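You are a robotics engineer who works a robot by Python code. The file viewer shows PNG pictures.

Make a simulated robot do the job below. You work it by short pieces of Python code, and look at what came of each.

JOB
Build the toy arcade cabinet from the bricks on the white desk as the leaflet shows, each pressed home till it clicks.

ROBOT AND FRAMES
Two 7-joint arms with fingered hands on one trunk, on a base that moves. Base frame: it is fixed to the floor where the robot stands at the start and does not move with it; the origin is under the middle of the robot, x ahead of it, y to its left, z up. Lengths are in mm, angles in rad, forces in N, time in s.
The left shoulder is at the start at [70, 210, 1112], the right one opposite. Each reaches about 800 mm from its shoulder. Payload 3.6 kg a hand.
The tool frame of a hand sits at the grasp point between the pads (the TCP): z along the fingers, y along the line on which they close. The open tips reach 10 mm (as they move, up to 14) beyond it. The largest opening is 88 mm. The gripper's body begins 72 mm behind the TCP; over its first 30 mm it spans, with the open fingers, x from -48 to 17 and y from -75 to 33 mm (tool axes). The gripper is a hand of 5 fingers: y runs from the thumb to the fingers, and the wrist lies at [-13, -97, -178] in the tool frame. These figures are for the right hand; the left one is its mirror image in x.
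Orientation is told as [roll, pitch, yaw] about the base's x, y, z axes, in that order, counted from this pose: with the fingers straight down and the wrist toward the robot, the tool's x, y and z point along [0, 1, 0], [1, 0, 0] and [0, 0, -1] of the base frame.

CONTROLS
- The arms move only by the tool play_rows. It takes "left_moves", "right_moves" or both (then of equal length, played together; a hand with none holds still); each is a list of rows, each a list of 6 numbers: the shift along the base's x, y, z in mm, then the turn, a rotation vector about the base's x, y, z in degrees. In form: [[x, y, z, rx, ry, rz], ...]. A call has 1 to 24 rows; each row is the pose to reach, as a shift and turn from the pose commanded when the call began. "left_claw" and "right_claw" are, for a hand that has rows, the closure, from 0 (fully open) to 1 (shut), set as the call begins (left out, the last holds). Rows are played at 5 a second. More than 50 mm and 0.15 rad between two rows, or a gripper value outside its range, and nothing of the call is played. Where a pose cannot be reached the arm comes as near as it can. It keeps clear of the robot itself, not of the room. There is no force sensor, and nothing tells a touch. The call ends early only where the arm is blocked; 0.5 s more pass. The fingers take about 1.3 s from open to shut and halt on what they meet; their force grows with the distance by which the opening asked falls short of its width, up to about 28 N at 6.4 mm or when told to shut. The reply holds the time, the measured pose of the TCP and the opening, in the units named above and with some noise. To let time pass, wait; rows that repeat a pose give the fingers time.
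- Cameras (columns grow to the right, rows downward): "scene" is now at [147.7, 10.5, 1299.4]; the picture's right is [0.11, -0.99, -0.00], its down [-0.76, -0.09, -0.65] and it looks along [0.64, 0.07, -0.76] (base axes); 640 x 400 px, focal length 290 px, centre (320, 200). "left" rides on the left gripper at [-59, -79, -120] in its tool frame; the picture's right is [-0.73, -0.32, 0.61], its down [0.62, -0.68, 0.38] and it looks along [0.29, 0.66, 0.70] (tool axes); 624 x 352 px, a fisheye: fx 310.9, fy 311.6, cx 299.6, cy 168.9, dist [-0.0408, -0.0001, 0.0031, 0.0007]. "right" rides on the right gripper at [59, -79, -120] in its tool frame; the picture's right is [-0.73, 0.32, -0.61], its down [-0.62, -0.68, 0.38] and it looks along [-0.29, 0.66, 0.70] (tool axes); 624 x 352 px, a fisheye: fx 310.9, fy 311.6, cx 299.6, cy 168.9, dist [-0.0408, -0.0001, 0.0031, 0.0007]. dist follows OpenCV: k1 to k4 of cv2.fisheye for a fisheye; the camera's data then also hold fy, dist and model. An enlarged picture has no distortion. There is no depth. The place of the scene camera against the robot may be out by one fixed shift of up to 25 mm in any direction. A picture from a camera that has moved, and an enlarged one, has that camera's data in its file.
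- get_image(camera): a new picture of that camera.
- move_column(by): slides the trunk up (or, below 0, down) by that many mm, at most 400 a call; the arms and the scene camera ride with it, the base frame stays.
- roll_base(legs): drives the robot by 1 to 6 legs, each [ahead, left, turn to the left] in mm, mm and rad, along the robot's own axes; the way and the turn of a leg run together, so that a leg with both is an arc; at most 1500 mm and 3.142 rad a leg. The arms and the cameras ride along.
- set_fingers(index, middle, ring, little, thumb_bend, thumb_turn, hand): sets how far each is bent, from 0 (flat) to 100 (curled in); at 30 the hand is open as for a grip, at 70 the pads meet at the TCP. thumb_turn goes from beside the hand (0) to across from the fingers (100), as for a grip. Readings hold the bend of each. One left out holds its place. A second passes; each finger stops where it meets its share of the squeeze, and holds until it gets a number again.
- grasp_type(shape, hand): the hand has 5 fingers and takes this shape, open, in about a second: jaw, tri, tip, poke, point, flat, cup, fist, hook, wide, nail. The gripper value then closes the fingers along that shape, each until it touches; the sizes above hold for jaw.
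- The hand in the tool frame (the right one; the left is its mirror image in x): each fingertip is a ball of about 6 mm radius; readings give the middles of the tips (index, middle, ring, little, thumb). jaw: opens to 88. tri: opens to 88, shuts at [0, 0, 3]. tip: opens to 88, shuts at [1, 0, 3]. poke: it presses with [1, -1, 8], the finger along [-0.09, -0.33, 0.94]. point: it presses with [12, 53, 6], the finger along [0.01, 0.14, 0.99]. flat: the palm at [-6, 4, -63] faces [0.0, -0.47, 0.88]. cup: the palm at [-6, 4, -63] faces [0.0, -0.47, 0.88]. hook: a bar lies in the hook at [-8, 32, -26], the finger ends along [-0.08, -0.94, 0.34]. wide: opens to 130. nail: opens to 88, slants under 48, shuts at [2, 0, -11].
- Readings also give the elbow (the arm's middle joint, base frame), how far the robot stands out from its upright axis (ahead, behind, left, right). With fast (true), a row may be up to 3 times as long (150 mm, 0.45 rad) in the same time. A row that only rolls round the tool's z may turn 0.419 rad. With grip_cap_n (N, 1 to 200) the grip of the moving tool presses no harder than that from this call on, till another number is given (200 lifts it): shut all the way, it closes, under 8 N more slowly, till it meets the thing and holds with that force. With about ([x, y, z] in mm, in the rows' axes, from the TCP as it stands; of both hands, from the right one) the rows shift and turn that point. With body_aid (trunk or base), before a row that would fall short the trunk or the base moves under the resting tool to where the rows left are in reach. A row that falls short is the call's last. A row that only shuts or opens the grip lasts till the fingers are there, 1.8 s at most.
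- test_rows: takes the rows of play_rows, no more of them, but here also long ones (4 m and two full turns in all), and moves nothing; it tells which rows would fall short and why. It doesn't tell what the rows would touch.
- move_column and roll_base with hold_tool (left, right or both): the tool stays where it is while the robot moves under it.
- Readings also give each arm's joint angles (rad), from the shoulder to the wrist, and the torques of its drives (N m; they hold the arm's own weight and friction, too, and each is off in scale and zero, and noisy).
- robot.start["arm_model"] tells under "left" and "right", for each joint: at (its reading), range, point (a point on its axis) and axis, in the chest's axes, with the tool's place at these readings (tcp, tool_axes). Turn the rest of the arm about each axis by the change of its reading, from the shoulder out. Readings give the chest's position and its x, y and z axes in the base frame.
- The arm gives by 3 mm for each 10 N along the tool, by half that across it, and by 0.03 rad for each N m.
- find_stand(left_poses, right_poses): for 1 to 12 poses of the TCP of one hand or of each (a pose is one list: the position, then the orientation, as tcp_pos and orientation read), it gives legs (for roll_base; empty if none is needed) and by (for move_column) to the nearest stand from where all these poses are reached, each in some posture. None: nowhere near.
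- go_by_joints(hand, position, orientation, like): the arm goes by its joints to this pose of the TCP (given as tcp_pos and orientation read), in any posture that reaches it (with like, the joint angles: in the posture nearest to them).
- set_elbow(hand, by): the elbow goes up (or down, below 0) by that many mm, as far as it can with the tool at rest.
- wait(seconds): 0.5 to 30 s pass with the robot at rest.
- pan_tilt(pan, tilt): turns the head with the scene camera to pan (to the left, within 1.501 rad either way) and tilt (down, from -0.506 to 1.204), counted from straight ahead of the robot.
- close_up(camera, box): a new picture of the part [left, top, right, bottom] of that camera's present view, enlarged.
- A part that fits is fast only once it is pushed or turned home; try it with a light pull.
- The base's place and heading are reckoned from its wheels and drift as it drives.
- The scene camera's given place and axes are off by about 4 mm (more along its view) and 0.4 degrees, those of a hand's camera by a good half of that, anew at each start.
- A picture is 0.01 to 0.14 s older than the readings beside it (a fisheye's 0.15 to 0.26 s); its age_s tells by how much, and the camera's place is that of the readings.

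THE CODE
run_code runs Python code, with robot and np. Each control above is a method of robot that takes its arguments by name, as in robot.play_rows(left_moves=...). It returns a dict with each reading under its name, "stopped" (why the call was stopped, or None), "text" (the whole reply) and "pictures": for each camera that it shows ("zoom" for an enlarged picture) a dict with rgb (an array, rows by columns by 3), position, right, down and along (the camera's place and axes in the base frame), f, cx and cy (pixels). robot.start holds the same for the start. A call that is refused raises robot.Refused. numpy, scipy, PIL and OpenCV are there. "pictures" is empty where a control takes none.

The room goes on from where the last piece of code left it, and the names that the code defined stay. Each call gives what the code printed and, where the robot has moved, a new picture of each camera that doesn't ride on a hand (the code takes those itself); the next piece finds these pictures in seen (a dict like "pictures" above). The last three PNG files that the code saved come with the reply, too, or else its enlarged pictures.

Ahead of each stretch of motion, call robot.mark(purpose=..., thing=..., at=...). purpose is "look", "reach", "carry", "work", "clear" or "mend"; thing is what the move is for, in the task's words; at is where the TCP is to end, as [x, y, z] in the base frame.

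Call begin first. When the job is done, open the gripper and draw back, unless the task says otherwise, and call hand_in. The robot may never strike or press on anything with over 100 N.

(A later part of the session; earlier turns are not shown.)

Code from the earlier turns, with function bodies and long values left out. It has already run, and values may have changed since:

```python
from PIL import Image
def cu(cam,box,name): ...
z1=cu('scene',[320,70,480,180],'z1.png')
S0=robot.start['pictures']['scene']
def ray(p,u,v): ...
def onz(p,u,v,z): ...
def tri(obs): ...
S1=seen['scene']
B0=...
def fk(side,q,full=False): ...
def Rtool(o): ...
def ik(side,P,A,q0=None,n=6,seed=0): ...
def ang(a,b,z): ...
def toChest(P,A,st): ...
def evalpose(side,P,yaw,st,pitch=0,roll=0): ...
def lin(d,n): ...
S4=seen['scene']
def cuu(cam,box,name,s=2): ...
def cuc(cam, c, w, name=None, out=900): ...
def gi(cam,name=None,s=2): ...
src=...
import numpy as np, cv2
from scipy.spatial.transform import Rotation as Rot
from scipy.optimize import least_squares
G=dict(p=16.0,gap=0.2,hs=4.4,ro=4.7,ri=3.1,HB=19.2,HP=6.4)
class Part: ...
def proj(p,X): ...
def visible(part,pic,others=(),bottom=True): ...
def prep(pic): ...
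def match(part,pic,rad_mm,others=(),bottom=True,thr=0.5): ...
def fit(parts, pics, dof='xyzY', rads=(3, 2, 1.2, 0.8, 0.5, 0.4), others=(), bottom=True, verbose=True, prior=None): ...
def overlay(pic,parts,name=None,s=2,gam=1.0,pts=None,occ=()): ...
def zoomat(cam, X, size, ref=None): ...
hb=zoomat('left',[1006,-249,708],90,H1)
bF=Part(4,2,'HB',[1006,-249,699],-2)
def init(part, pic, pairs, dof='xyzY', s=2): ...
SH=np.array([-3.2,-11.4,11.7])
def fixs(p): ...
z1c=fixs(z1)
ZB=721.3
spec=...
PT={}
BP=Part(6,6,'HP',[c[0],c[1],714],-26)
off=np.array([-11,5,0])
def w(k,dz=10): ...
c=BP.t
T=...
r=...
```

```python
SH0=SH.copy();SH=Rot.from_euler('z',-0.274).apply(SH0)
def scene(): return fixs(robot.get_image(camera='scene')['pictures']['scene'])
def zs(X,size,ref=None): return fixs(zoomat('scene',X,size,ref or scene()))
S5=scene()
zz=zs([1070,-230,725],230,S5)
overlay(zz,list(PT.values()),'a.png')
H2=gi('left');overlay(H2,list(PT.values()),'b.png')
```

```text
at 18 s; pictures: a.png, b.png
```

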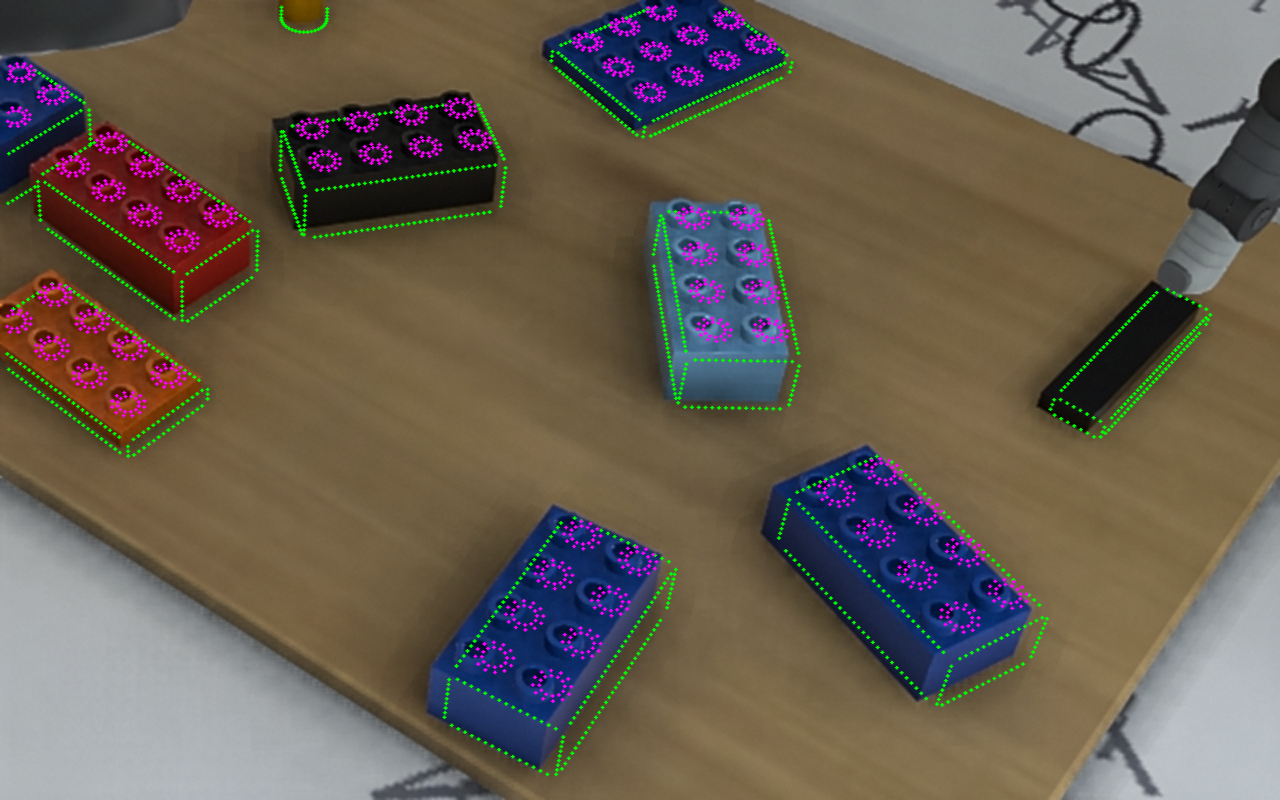

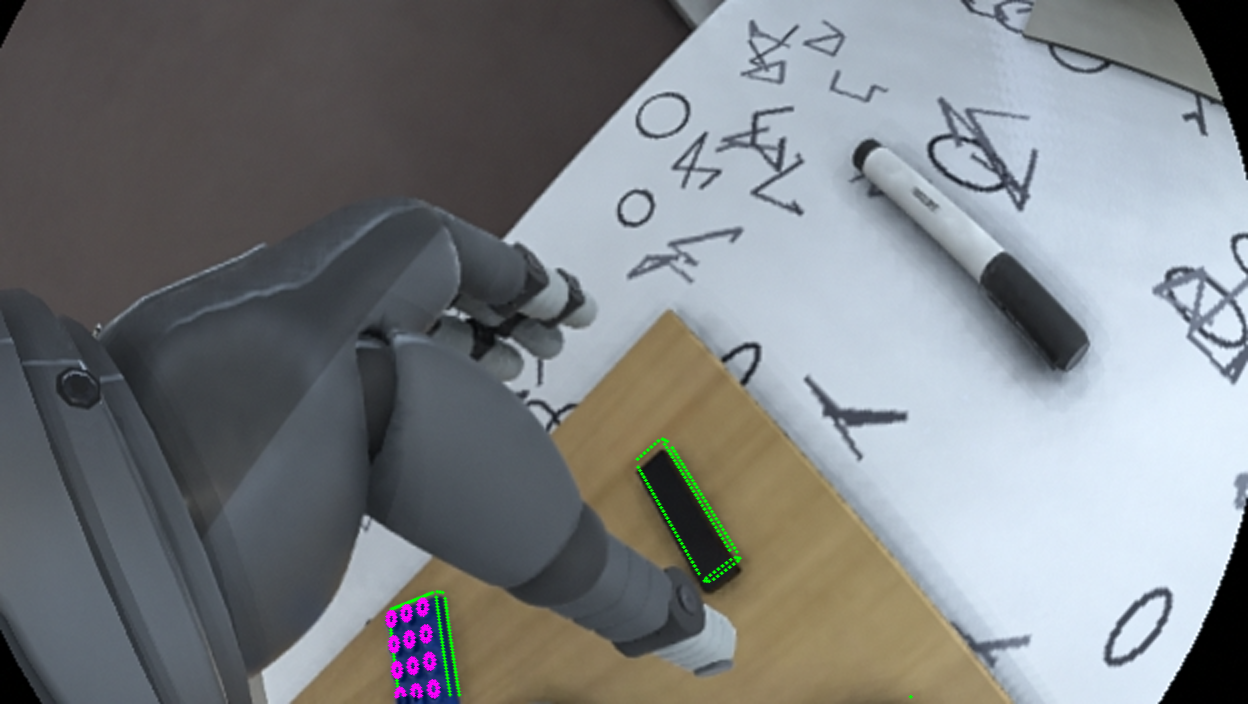

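```python
old={k:p.copy() for k,p in PT.items()}
vis=['blueF','blueR','lblue','black','red','orange','blueplate','tile']
fit([PT[k] for k in vis],[zz],'xyY',rads=(6,5,4,3,2,1.2))
for k in vis:
    z=zs(PT[k].t+[0,0,8],85,S5);print(k,end=' ')
    fit(PT[k],[z],'xyY',rads=(4,3,2,1.2,0.8,0.5));q=PT[k].copy();print('    free z',end=' ');fit(q,[z],'xyzY',rads=(0.8,0.5));print('    d',(PT[k].t-old[k].t).round(1))
zt=zoomat('left',PT['tile'].t,90,H2);tl=PT['tile'].copy();fit(tl,[zt],'xyzY',rads=(6,5,4,3,2,1.2,0.6,0.4));overlay(zt,[tl],'a.png',gam=0.6)
for i in range(4):
    r=robot.get_image(camera='left');p=r['pictures']['left'];print(list(r.keys()),p['position'],p['along'])
```

```text
fit pos [ 975.   -246.88  721.3 ] yaw,pitch,roll [-0.99  0.    0.  ] inl 0.34 med 0.388 N 2548 sd [0.02 0.02 0.01]
blueF fit pos [ 974.05 -247.43  721.3 ] yaw,pitch,roll [-0.87  0.    0.  ] inl 0.51 med 0.218 N 353 sd [0.06 0.04 0.1 ]
    free z fit pos [ 969.5  -249.1   727.62] yaw,pitch,roll [-0.91  0.    0.  ] inl 0.84 med 0.096 N 353 sd [0.43 0.15 0.56 0.08]
    d [0.1 4.5 0. ]
blueR fit pos [1042.87 -314.77  721.3 ] yaw,pitch,roll [60.89  0.    0.  ] inl 0.63 med 0.160 N 351 sd [0.05 0.04 0.11]
    free z fit pos [1037.26 -315.28  727.59] yaw,pitch,roll [60.87  0.    0.  ] inl 0.81 med 0.112 N 351 sd [0.47 0.07 0.5  0.1 ]
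    d [-0.4  4.3  0. ]
lblue fit pos [1113.6  -231.88  721.3 ] yaw,pitch,roll [30.89  0.    0.  ] inl 0.54 med 0.166 N 349 sd [0.07 0.05 0.1 ]
    free z fit pos [1104.71 -234.63  729.52] yaw,pitch,roll [30.64  0.    0.  ] inl 0.79 med 0.123 N 349 sd [0.7  0.2  0.65 0.08]
    d [1.1 3.9 0. ]
black fit pos [1116.49 -117.24  721.3 ] yaw,pitch,roll [-45.51   0.     0.  ] inl 0.61 med 0.154 N 341 sd [0.05 0.05 0.14]
    free z fit pos [1108.12 -122.13  729.21] yaw,pitch,roll [-45.67   0.     0.  ] inl 0.66 med 0.163 N 341 sd [0.57 0.3  0.52 0.14]
    d [1.6 4.5 0. ]
red fit pos [1053.14  -67.95  721.3 ] yaw,pitch,roll [76.75  0.    0.  ] inl 0.64 med 0.164 N 344 sd [0.05 0.06 0.11]
    free z fit pos [1048.08  -71.48  726.68] yaw,pitch,roll [76.58  0.    0.  ] inl 0.81 med 0.130 N 345 sd [0.59 0.41 0.62 0.11]
    d [2.3 4.  0. ]
orange fit pos [998.64 -85.15 721.3 ] yaw,pitch,roll [77.49  0.    0.  ] inl 0.61 med 0.205 N 335 sd [0.05 0.06 0.13]
    free z fit pos [992.92 -89.45 728.36] yaw,pitch,roll [77.37  0.    0.  ] inl 0.75 med 0.117 N 335 sd [0.57 0.43 0.7  0.11]
    d [2.3 3.8 0. ]
blueplate fit pos [1222.97 -166.    721.3 ] yaw,pitch,roll [-24.96   0.     0.  ] inl 0.60 med 0.160 N 437 sd [0.06 0.05 0.12]
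    free z fit pos [1214.01 -169.39  728.51] yaw,pitch,roll [-25.02   0.     0.  ] inl 0.73 med 0.175 N 437 sd [0.81 0.28 0.63 0.12]
    d [1.6 3.9 0. ]
tile fit pos [1163.   -339.97  721.3 ] yaw,pitch,roll [-11.17   0.     0.  ] inl 0.94 med 0.021 N 123 sd [0.15 0.04 0.1 ]
    free z fit pos [1163.24 -339.96  721.08] yaw,pitch,roll [-11.17   0.     0.  ] inl 0.94 med 0.019 N 123 sd [1.68 0.12 1.5  0.1 ]
    d [0.1 3.6 0. ]
fit pos [1158.3  -340.16  719.9 ] yaw,pitch,roll [-11.07   0.     0.  ] inl 0.91 med 0.026 N 123 sd [0.37 0.28 0.92 0.12]
['stopped', 'text', 'taken', 'pictures'] [1039.7 -401.5  944.3] [ 0.7089  0.1003 -0.6982]
['stopped', 'text', 'taken', 'pictures'] [1039.7 -401.5  944.3] [ 0.7089  0.1003 -0.6982]
['stopped', 'text', 'taken', 'pictures'] [1039.7 -401.5  944.3] [ 0.7089  0.1003 -0.6982]
['stopped', 'text', 'taken', 'pictures'] [1039.7 -401.5  944.3] [ 0.7089  0.1003 -0.6982]
at 18 s; pictures: a.png
```

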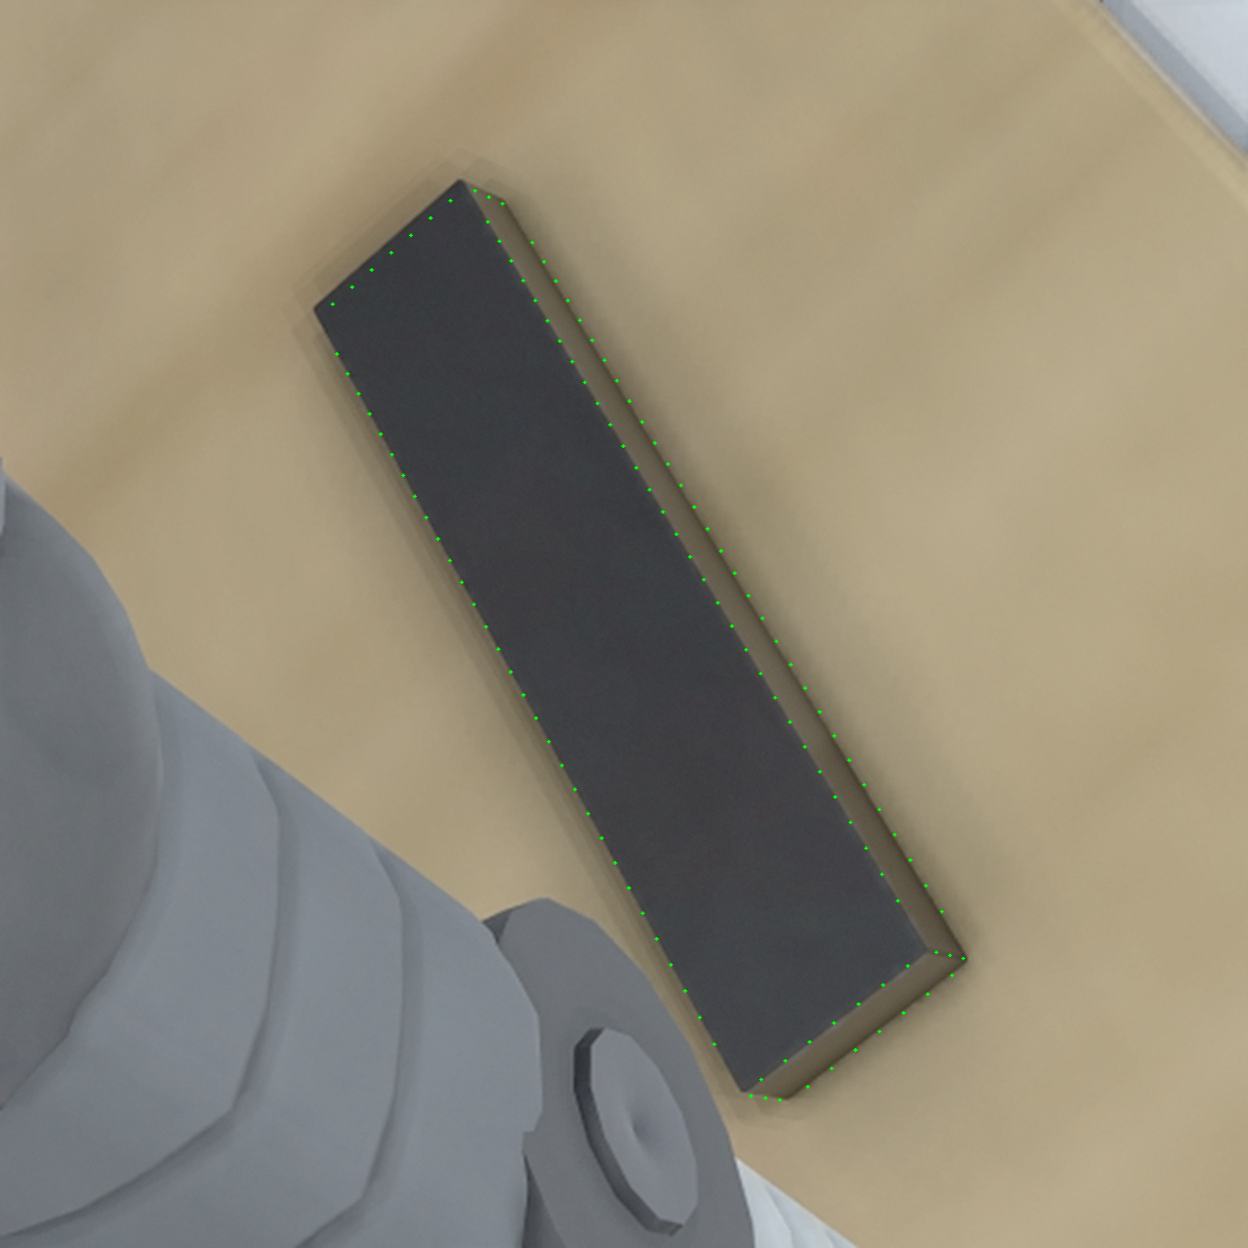

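```python
def geofit(items,keys,rad=0.5,n=4):
    # items: (part,pic,dof)
    for it in range(n):
        Ms=[]
        for pt,pic,dof in items:
            m=match(pt,pic,rad);Ms.append(m)
        G0=dict(G)
        lens=[len(pt.samples((np.array(pic['position'])-pt.t)@pt.R)[0]) for pt,pic,_ in items]
        def res(x):
            for i,k in enumerate(keys): G[k]=G0[k]+x[i]
            o=len(keys);r=[]
            for (pt,pic,dof),m,ln in zip(items,Ms,lens):
                v=np.zeros(6);v[['xyzRPY'.index(c) for c in dof]]=x[o:o+len(dof)];o+=len(dof)
                P=pt.samples((np.array(pic['position'])-pt.t)@pt.R)[0];assert len(P)==ln
                X=P[m['idx']]@(Rot.from_rotvec(np.radians(v[3:])).as_matrix()@pt.R).T+pt.t+v[:3]
                r.append(((proj(pic,X)-m['q'])*m['n']).sum(1)/m['sc']*m['w'])
            return np.concatenate(r)
        N=len(keys)+sum(len(d) for _,_,d in items)
        s=least_squares(res,np.zeros(N),loss='cauchy',f_scale=0.08,diff_step=None,x_scale=1.0);x=s.x;res(x);o=len(keys)
        for pt,pic,dof in items:
            v=np.zeros(6);v[['xyzRPY'.index(c) for c in dof]]=x[o:o+len(dof)];o+=len(dof)
            pt.t=pt.t+v[:3];pt.R=Rot.from_rotvec(np.radians(v[3:])).as_matrix()@pt.R
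        print({k:round(G[k],2) for k in keys},np.median(np.abs(s.fun)).round(3),[i[0] for i in items])
src=src.replace("n=int(np.hypot(p[0]-q[0],p[1]-q[1])/2)","n=8*(s.nx if i%2==0 else s.ny)").replace("max(2,int(H/2))","(9 if s.kind=='HB' else 3)").replace("max(3,int(H/1.5))","(12 if s.kind=='HB' else 4)")
_G=G;exec(src);G.update(_G)
for p in list(PT.values())+[BP,bF,tl]: p.__class__=Part
geofit([(bF,hb,'xyzRPY')],['gap','hs','ro','ri','HB'])
G1=dict(G)
geofit([(tl,zt,'xyzY')],['gap','HP'],rad=1.2)
overlay(zt,[tl],'a.png',gam=0.6)
```

```text
{'gap': np.float64(0.73), 'hs': np.float64(3.97), 'ro': np.float64(4.62), 'ri': np.float64(2.9), 'HB': np.float64(18.96)} 0.024 [pos [ 970.84 -251.7   724.83] yaw,pitch,roll [-0.8   0.21  0.2 ]]
{'gap': np.float64(0.73), 'hs': np.float64(3.96), 'ro': np.float64(4.62), 'ri': np.float64(2.91), 'HB': np.float64(18.97)} 0.022 [pos [ 970.88 -251.69  724.8 ] yaw,pitch,roll [-0.8   0.19  0.21]]
{'gap': np.float64(0.72), 'hs': np.float64(3.96), 'ro': np.float64(4.62), 'ri': np.float64(2.91), 'HB': np.float64(18.97)} 0.021 [pos [ 970.87 -251.69  724.81] yaw,pitch,roll [-0.8   0.19  0.21]]
{'gap': np.float64(0.72), 'hs': np.float64(3.96), 'ro': np.float64(4.62), 'ri': np.float64(2.91), 'HB': np.float64(18.97)} 0.021 [pos [ 970.87 -251.69  724.81] yaw,pitch,roll [-0.8   0.19  0.21]]
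{'gap': np.float64(0.5), 'HP': np.float64(6.01)} 0.01 [pos [1156.36 -341.46  724.63] yaw,pitch,roll [-11.07   0.     0.  ]]
{'gap': np.float64(0.51), 'HP': np.float64(6.01)} 0.008 [pos [1156.37 -341.46  724.61] yaw,pitch,roll [-11.06   0.     0.  ]]
{'gap': np.float64(0.51), 'HP': np.float64(6.01)} 0.009 [pos [1156.37 -341.46  724.61] yaw,pitch,roll [-11.06   0.     0.  ]]
{'gap': np.float64(0.51), 'HP': np.float64(6.01)} 0.009 [pos [1156.37 -341.46  724.61] yaw,pitch,roll [-11.06   0.     0.  ]]
at 18 s; pictures: a.png
```

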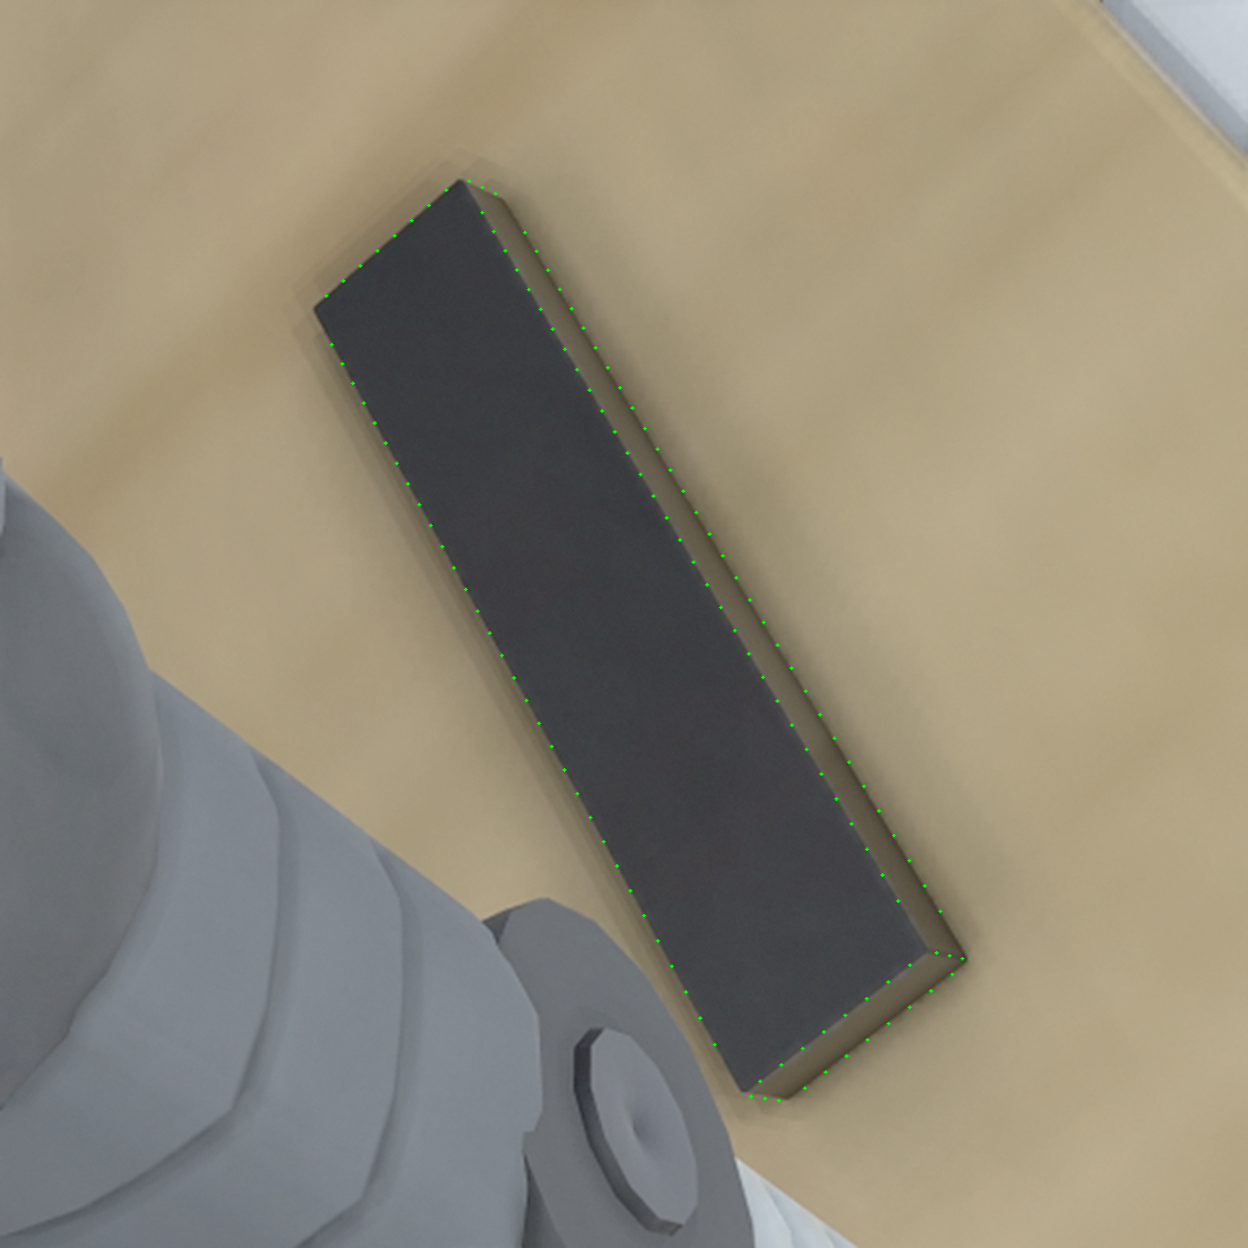

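```python
G.update(gap=0.62,hs=4.0,ro=4.62,ri=2.9,HB=19.0,HP=6.15)
ZB=724.7
dd=np.array([-3.0,0,0])
for k in PT:
    if k not in vis: PT[k].t+=np.array([1.8,4.2,0])
    PT[k].t+=np.array([-4,-1.5,0]);PT[k].t[2]=ZB
BP.t+=np.array([0,3,0])
ST={}
def note(r):
    if 'left_tcp_pos' in r: ST.update(r)
    return r
def tcp(): return np.array(ST['left_tcp_pos'],float),Rtool(ST['left_orientation'])
def show(r):
    print('stop',r['stopped'],'tcp',r['left_tcp_pos'],r['left_orientation'],'w',r['left_width'],'elbow',r['left_elbow'],'chest z',r['chest position'][2]);print('  q',r['left_joint angles'],'tau',r['left_joint torques']);print('  tips',r['left_fingertips'])
def RY(yaw): return Rtool([0,0,np.radians(yaw)])
from scipy.interpolate import PchipInterpolator
def path(goal,Rg=None,via=(),step=42,rstep=0.125,start=None,rotwin=(0,1),ease=True):
    # smooth rows from the present pose through via points to the goal
    P0,R0=start or tcp();pts=np.array([P0]+list(via)+[goal],float)
    rv=Rot.from_matrix(Rg@R0.T).as_rotvec() if Rg is not None else np.zeros(3)
    d=np.r_[0,np.cumsum(np.linalg.norm(np.diff(pts,axis=0),axis=1)+1e-6)];f=PchipInterpolator(d/d[-1],pts)
    for n in range(1,25):
        s=np.arange(n+1)/n
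        if ease and n>2: s=0.6*s+0.4*(s*s*(3-2*s))
        P=f(s);a=np.clip((s-rotwin[0])/(rotwin[1]-rotwin[0]),0,1)
        if np.linalg.norm(np.diff(P,axis=0),axis=1).max()<=step and np.diff(a).max()*np.linalg.norm(rv)<=rstep: break
    return [[float(x) for x in np.r_[P[i]-P0,np.degrees(rv*a[i])]] for i in range(1,n+1)]
def play(rows,claw=None,**k):
    if claw is not None: k['left_claw']=float(claw)
    r=note(robot.play_rows(left_moves=[[float(x) for x in w] for w in rows],**k));show(r);return r
def test(rows): t=robot.test_rows(left_moves=rows)['text'];print(t);return t.startswith('every')
def mark(p,t,at): robot.mark(purpose=p,thing=t,at=[round(float(x),1) for x in at])
hov=PT['blueF'].t+[0,0,55]
mark('reach','first blue brick',hov)
r=note(robot.grasp_type(shape='tri',hand='left'));show(r);print(r['left_bend'])
rows=path(hov,RY(-1));test(rows);print(len(rows))
```

```text
stop None tcp [1131.7, -365.1, 823.4] [-0.001, 0.001, -0.276] w 86.0 elbow [890.0, -86.9, 922.3] chest z 990.2
  q [1.223, 0.782, -1.045, 1.7, 0.892, -1.412, 0.787] tau [14.86, 1.49, 7.46, 0.56, -0.28, 0.43, -0.04]
  tips [[-6.6, 48.8, 1.8], [7.2, 49.9, 4.0], [21.0, -7.5, -42.1], [31.3, -7.6, -47.3], [-0.7, -50.5, 0.5]]
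[31.0, 30.0, 92.0, 92.0, 30.0, 97.0]
every row is in reach
left fingertips at the last pose, as now bent (base frame): [[1018.0, -256.0, 778.0], [1019.0, -242.0, 777.0], [962.0, -227.0, 822.0], [962.0, -217.0, 827.0], [919.0, -247.0, 779.0]]
6
at 19 s; pictures: scene
```

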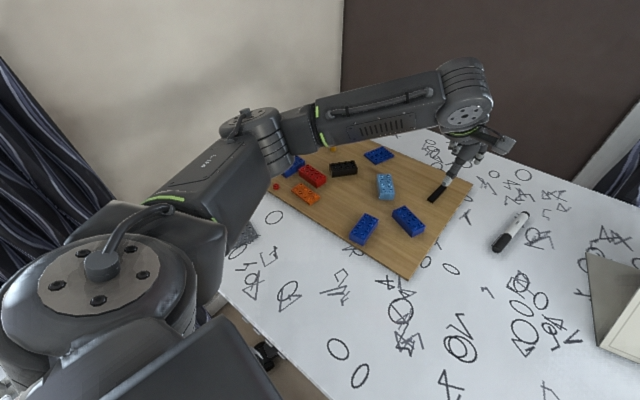

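```python
r=play(rows)
H=gi('left');zb=zoomat('left',PT['blueF'].t+[0,0,10],85,H)
b=PT['blueF'];fit(b,[zb],'xyY',rads=(4,3,2,1.2),verbose=False);fit(b,[zb],'xyzRPY',rads=(1.2,0.8,0.5,0.3))
overlay(zb,[b],'a.png');overlay(H,list(PT.values()),'b.png')
```

```text
stop None tcp [968.6, -249.0, 780.7] [0.004, 0.002, -0.017] w 86.0 elbow [776.8, 41.4, 968.2] chest z 993.0
  q [1.223, 1.37, -1.344, 2.447, 0.805, -1.412, 1.386] tau [7.93, 2.14, 6.51, -0.56, -0.39, 0.13, -0.02]
  tips [[-6.6, 48.8, 1.8], [7.2, 49.9, 4.0], [20.6, -6.3, -45.5], [31.1, -6.8, -51.8], [-0.7, -50.5, 0.5]]
fit pos [ 973.3  -250.73  724.07] yaw,pitch,roll [-0.67  0.09  0.09] inl 0.98 med 0.043 N 362 sd [0.11 0.08 0.19 0.19 0.17 0.09]
at 21 s; pictures: scene, a.png, b.png
```

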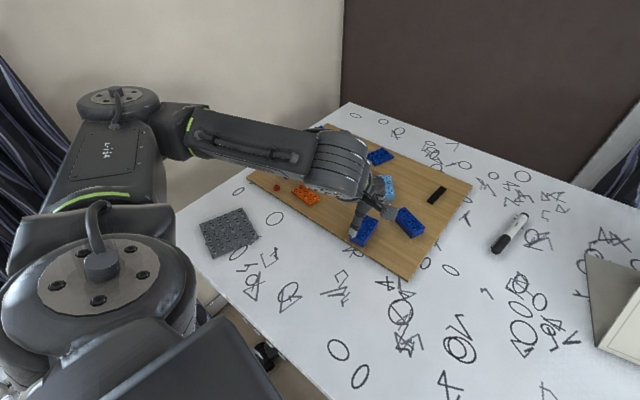

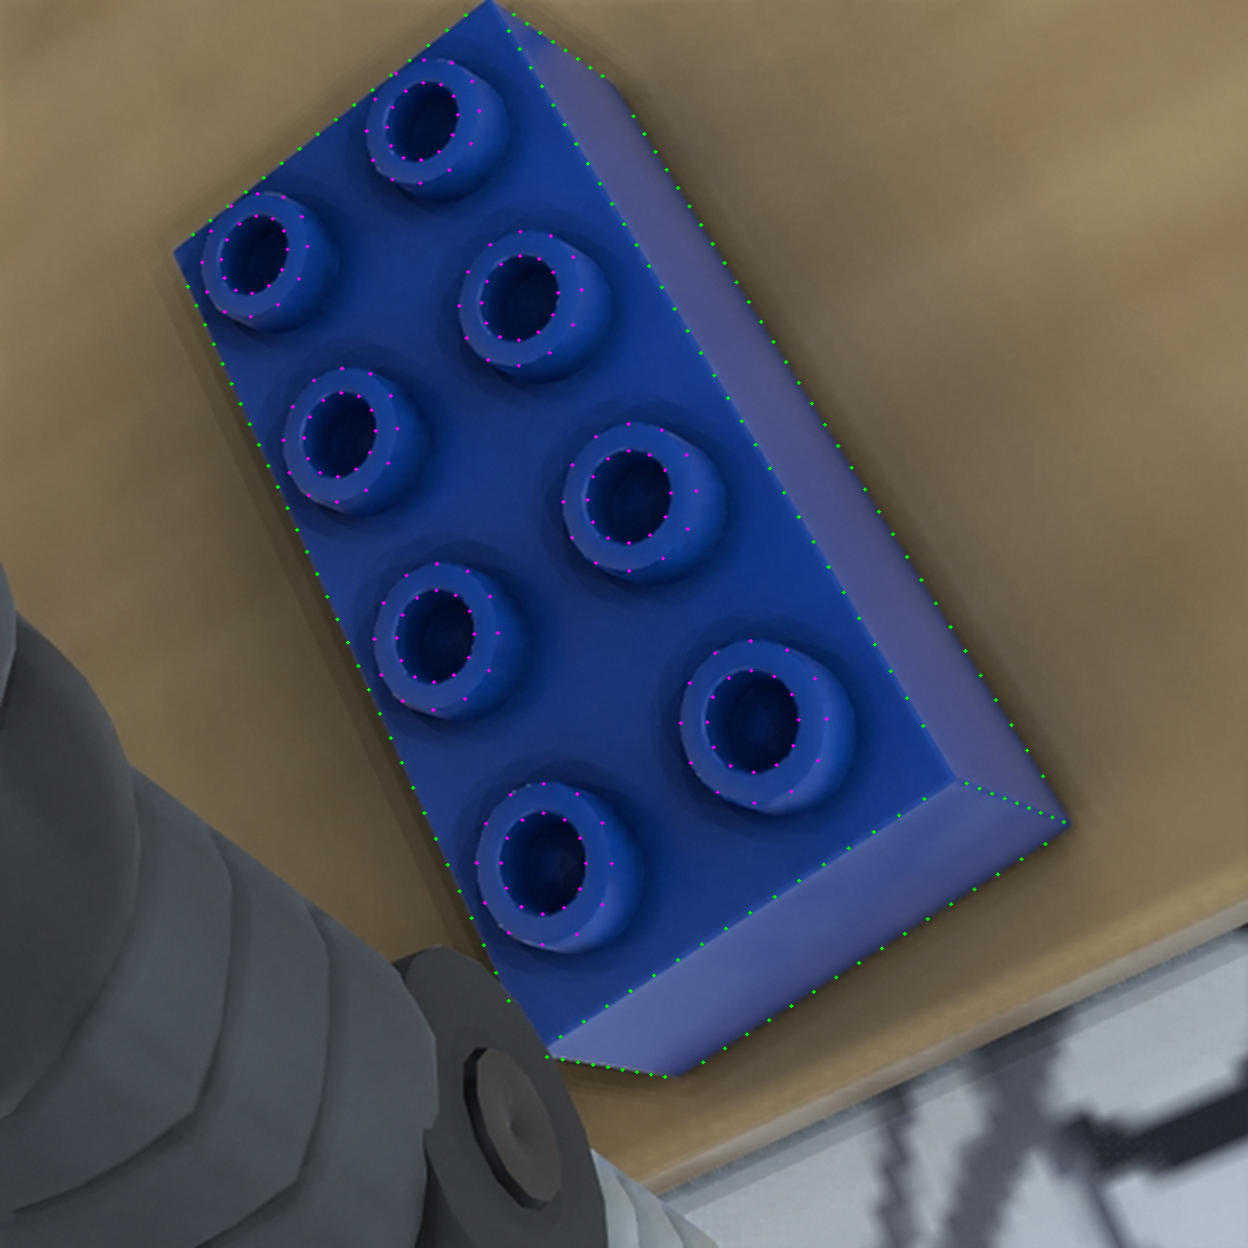

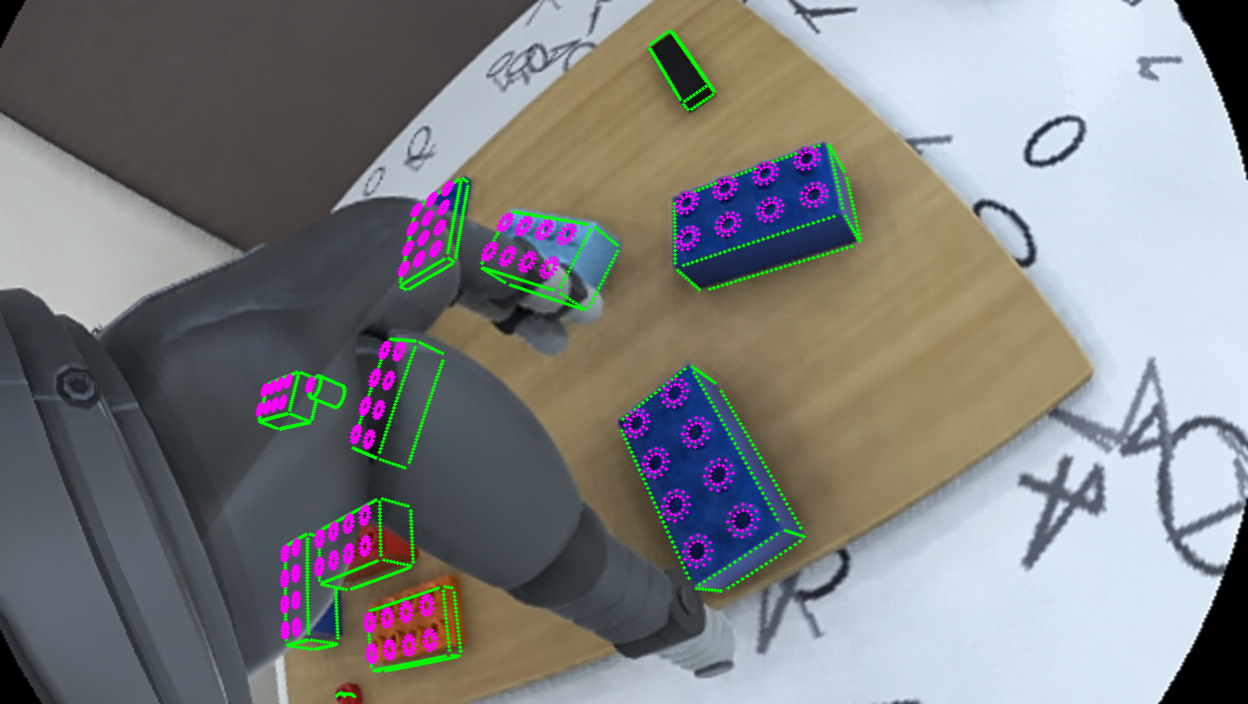

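```python
S6=scene();zp=zs(BP.t+[0,0,8],130,S6)
fit(BP,[zp],'xyY',rads=(6,5,4,3,2,1.2),verbose=False);fit(BP,[zp],'xyzY',rads=(2,1.2,0.8,0.5));overlay(zp,[BP],'c.png')
ZB=724.2
g=np.array([b.t[0],b.t[1],742.0])
mark('reach','first blue brick',g)
r=play(path(g,RY(b.ypr[0]),step=22))
z0=zoomat('left',b.t+[0,0,10],100);b0=b.copy();fit(b0,[z0],'xyzRPY',rads=(1.2,0.8,0.5,0.3))
r=play([[0,0,0,0,0,0]],claw=1)
z1_=zoomat('left',b.t+[0,0,10],100);b1=b0.copy();fit(b1,[z1_],'xyzRPY',rads=(3,2,1.2,0.8,0.5,0.3))
overlay(z1_,[b1],'a.png')
```

```text
fit pos [817.91  -9.81 722.75] yaw,pitch,roll [-26.37   0.     0.  ] inl 0.30 med 0.265 N 1093 sd [0.18 0.31 0.41 0.07]
stop None tcp [972.9, -250.8, 741.9] [0.0, 0.001, -0.01] w 86.0 elbow [779.8, 38.5, 955.8] chest z 993.0
  q [1.129, 1.344, -1.398, 2.403, 0.668, -1.344, 1.438] tau [8.72, 3.23, 6.54, 0.45, -0.44, 0.1, 0.08]
  tips [[-6.6, 48.8, 1.8], [7.2, 49.9, 4.0], [20.6, -6.3, -45.5], [31.1, -6.8, -51.8], [-0.7, -50.5, 0.5]]
fit pos [ 975.77 -250.82  720.6 ] yaw,pitch,roll [-2.01 -2.78 -5.52] inl 0.38 med 0.156 N 359 sd [0.52 0.36 0.66 0.53 0.67 0.3 ]
stop None tcp [972.7, -248.7, 747.6] [-0.001, -0.003, -0.01] w 40.0 elbow [781.2, 39.1, 959.6] chest z 994.0
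  q [1.138, 1.347, -1.389, 2.405, 0.684, -1.349, 1.431] tau [3.49, 2.8, 2.39, -0.35, 0.61, 0.08, -0.09]
  tips [[-7.7, 27.5, 3.2], [7.4, 26.7, 1.9], [22.1, -6.4, -48.7], [30.5, -6.9, -52.8], [0.7, -23.5, 1.2]]
fit pos [ 968.21 -252.16  726.04] yaw,pitch,roll [-0.28 -1.2   0.58] inl 0.84 med 0.056 N 361 sd [0.11 0.08 0.17 0.2  0.18 0.1 ]
at 24 s; pictures: scene, c.png, a.png
```

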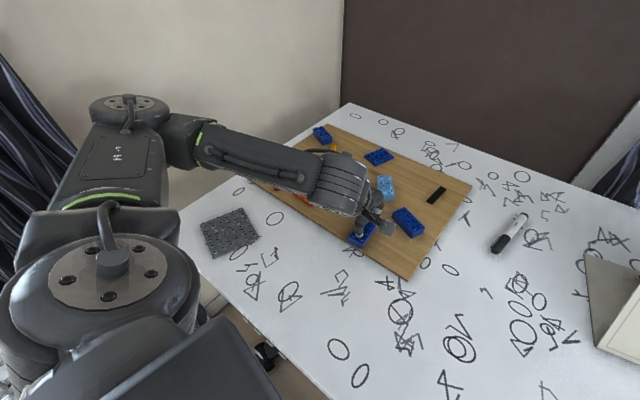

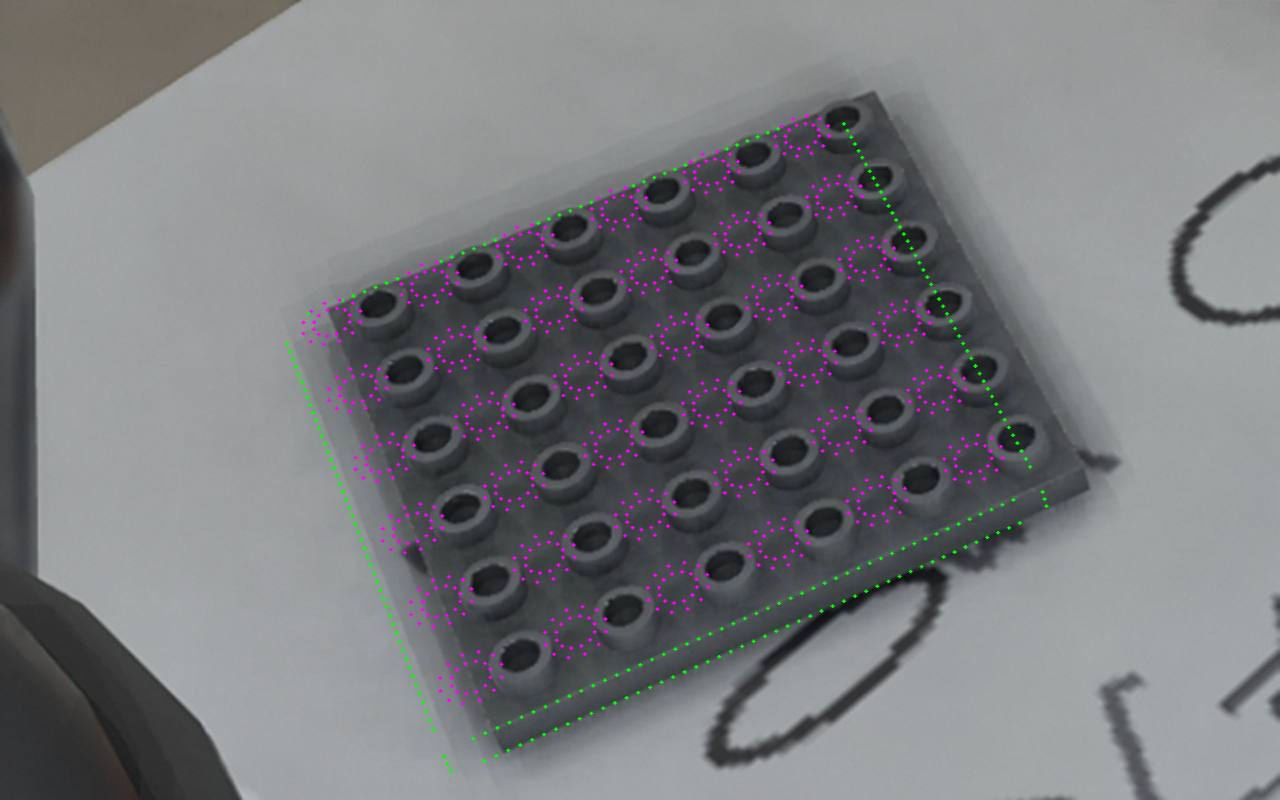

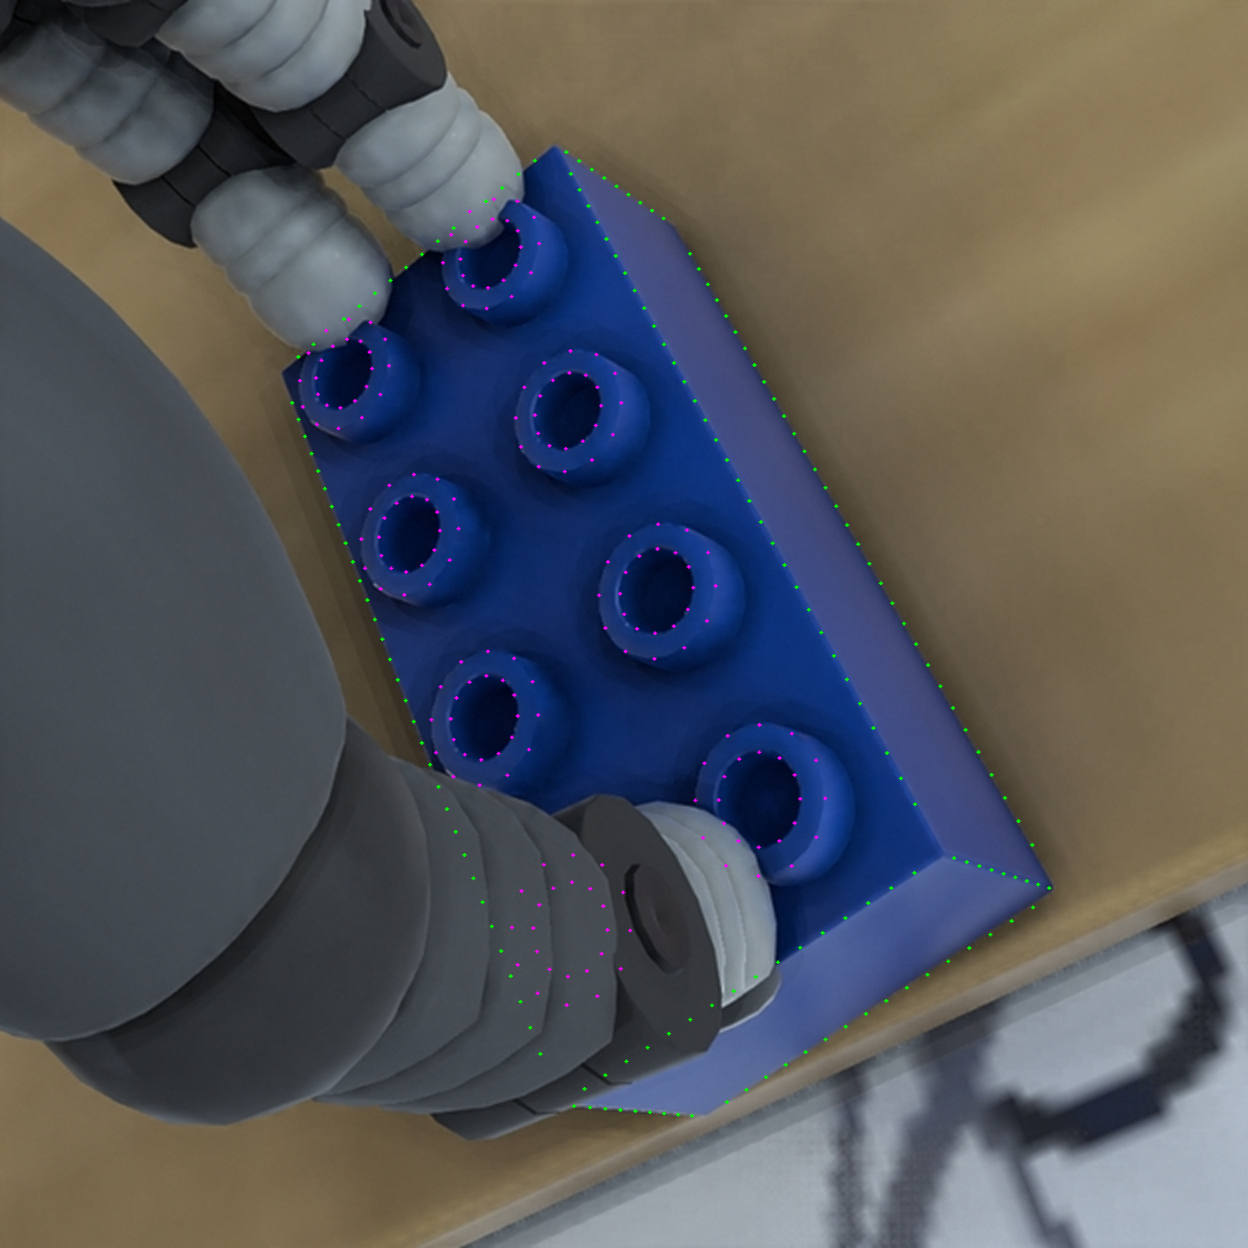

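```python
P,A=tcp();tips=np.array(ST['left_fingertips'])@A.T+P
print(tips.round(1))
print('cam in tool',A.T@(z1_['position']-P))
def circles(im,pic,X,rad,s=2):
    for x in X:
        d=x-pic['position'];d/=np.linalg.norm(d);e1=np.cross(d,[0,0,1]);e1/=np.linalg.norm(e1);e2=np.cross(d,e1)
        th=np.linspace(0,2*np.pi,60);uv=proj(pic,x+rad*(np.outer(np.cos(th),e1)+np.outer(np.sin(th),e2)))
        cv2.polylines(im,[((uv+.5)*s).astype(np.int32)],True,(255,255,0),1,cv2.LINE_AA)
    return im
im=overlay(z1_,[b1]);circles(im,z1_,tips[[0,1,4]],6);Image.fromarray(im).save('a.png')
b0=b.copy();fit(b0,[z0],'xyz',rads=(4,3,2,1.2),verbose=False);fit(b0,[z0],'xyzRPY',rads=(1.2,0.8,0.5,0.3))
im=overlay(z0,[b0]);t0=np.array([[-6.6,48.8,1.8],[7.2,49.9,4.0],[-0.7,-50.5,0.5]])@Rtool([0,0.001,-0.01]).T+[972.9,-250.8,741.9];circles(im,z0,t0,6);Image.fromarray(im).save('b.png')
print(z0['position'],z0['age_s'])
zc=zs(b1.t+[0,0,20],90);im=overlay(zc,[b1]);circles(im,zc,tips[[0,1,4]],6);Image.fromarray(im).save('c.png')
```

```text
[[1000.1 -256.7  744.5]
 [ 999.5 -241.6  745.8]
 [ 966.4 -226.5  796.3]
 [ 965.9 -218.1  800.3]
 [ 949.2 -247.8  746.3]]
cam in tool [ -61.02208999  -79.43193152 -121.07787902]
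fit pos [ 972.08 -252.3   722.93] yaw,pitch,roll [-0.88  0.25  0.18] inl 0.85 med 0.046 N 357 sd [0.16 0.09 0.21 0.19 0.2  0.1 ]
[ 892.7 -309.4  861.7] 0.18
at 24 s; pictures: a.png, b.png, c.png
```

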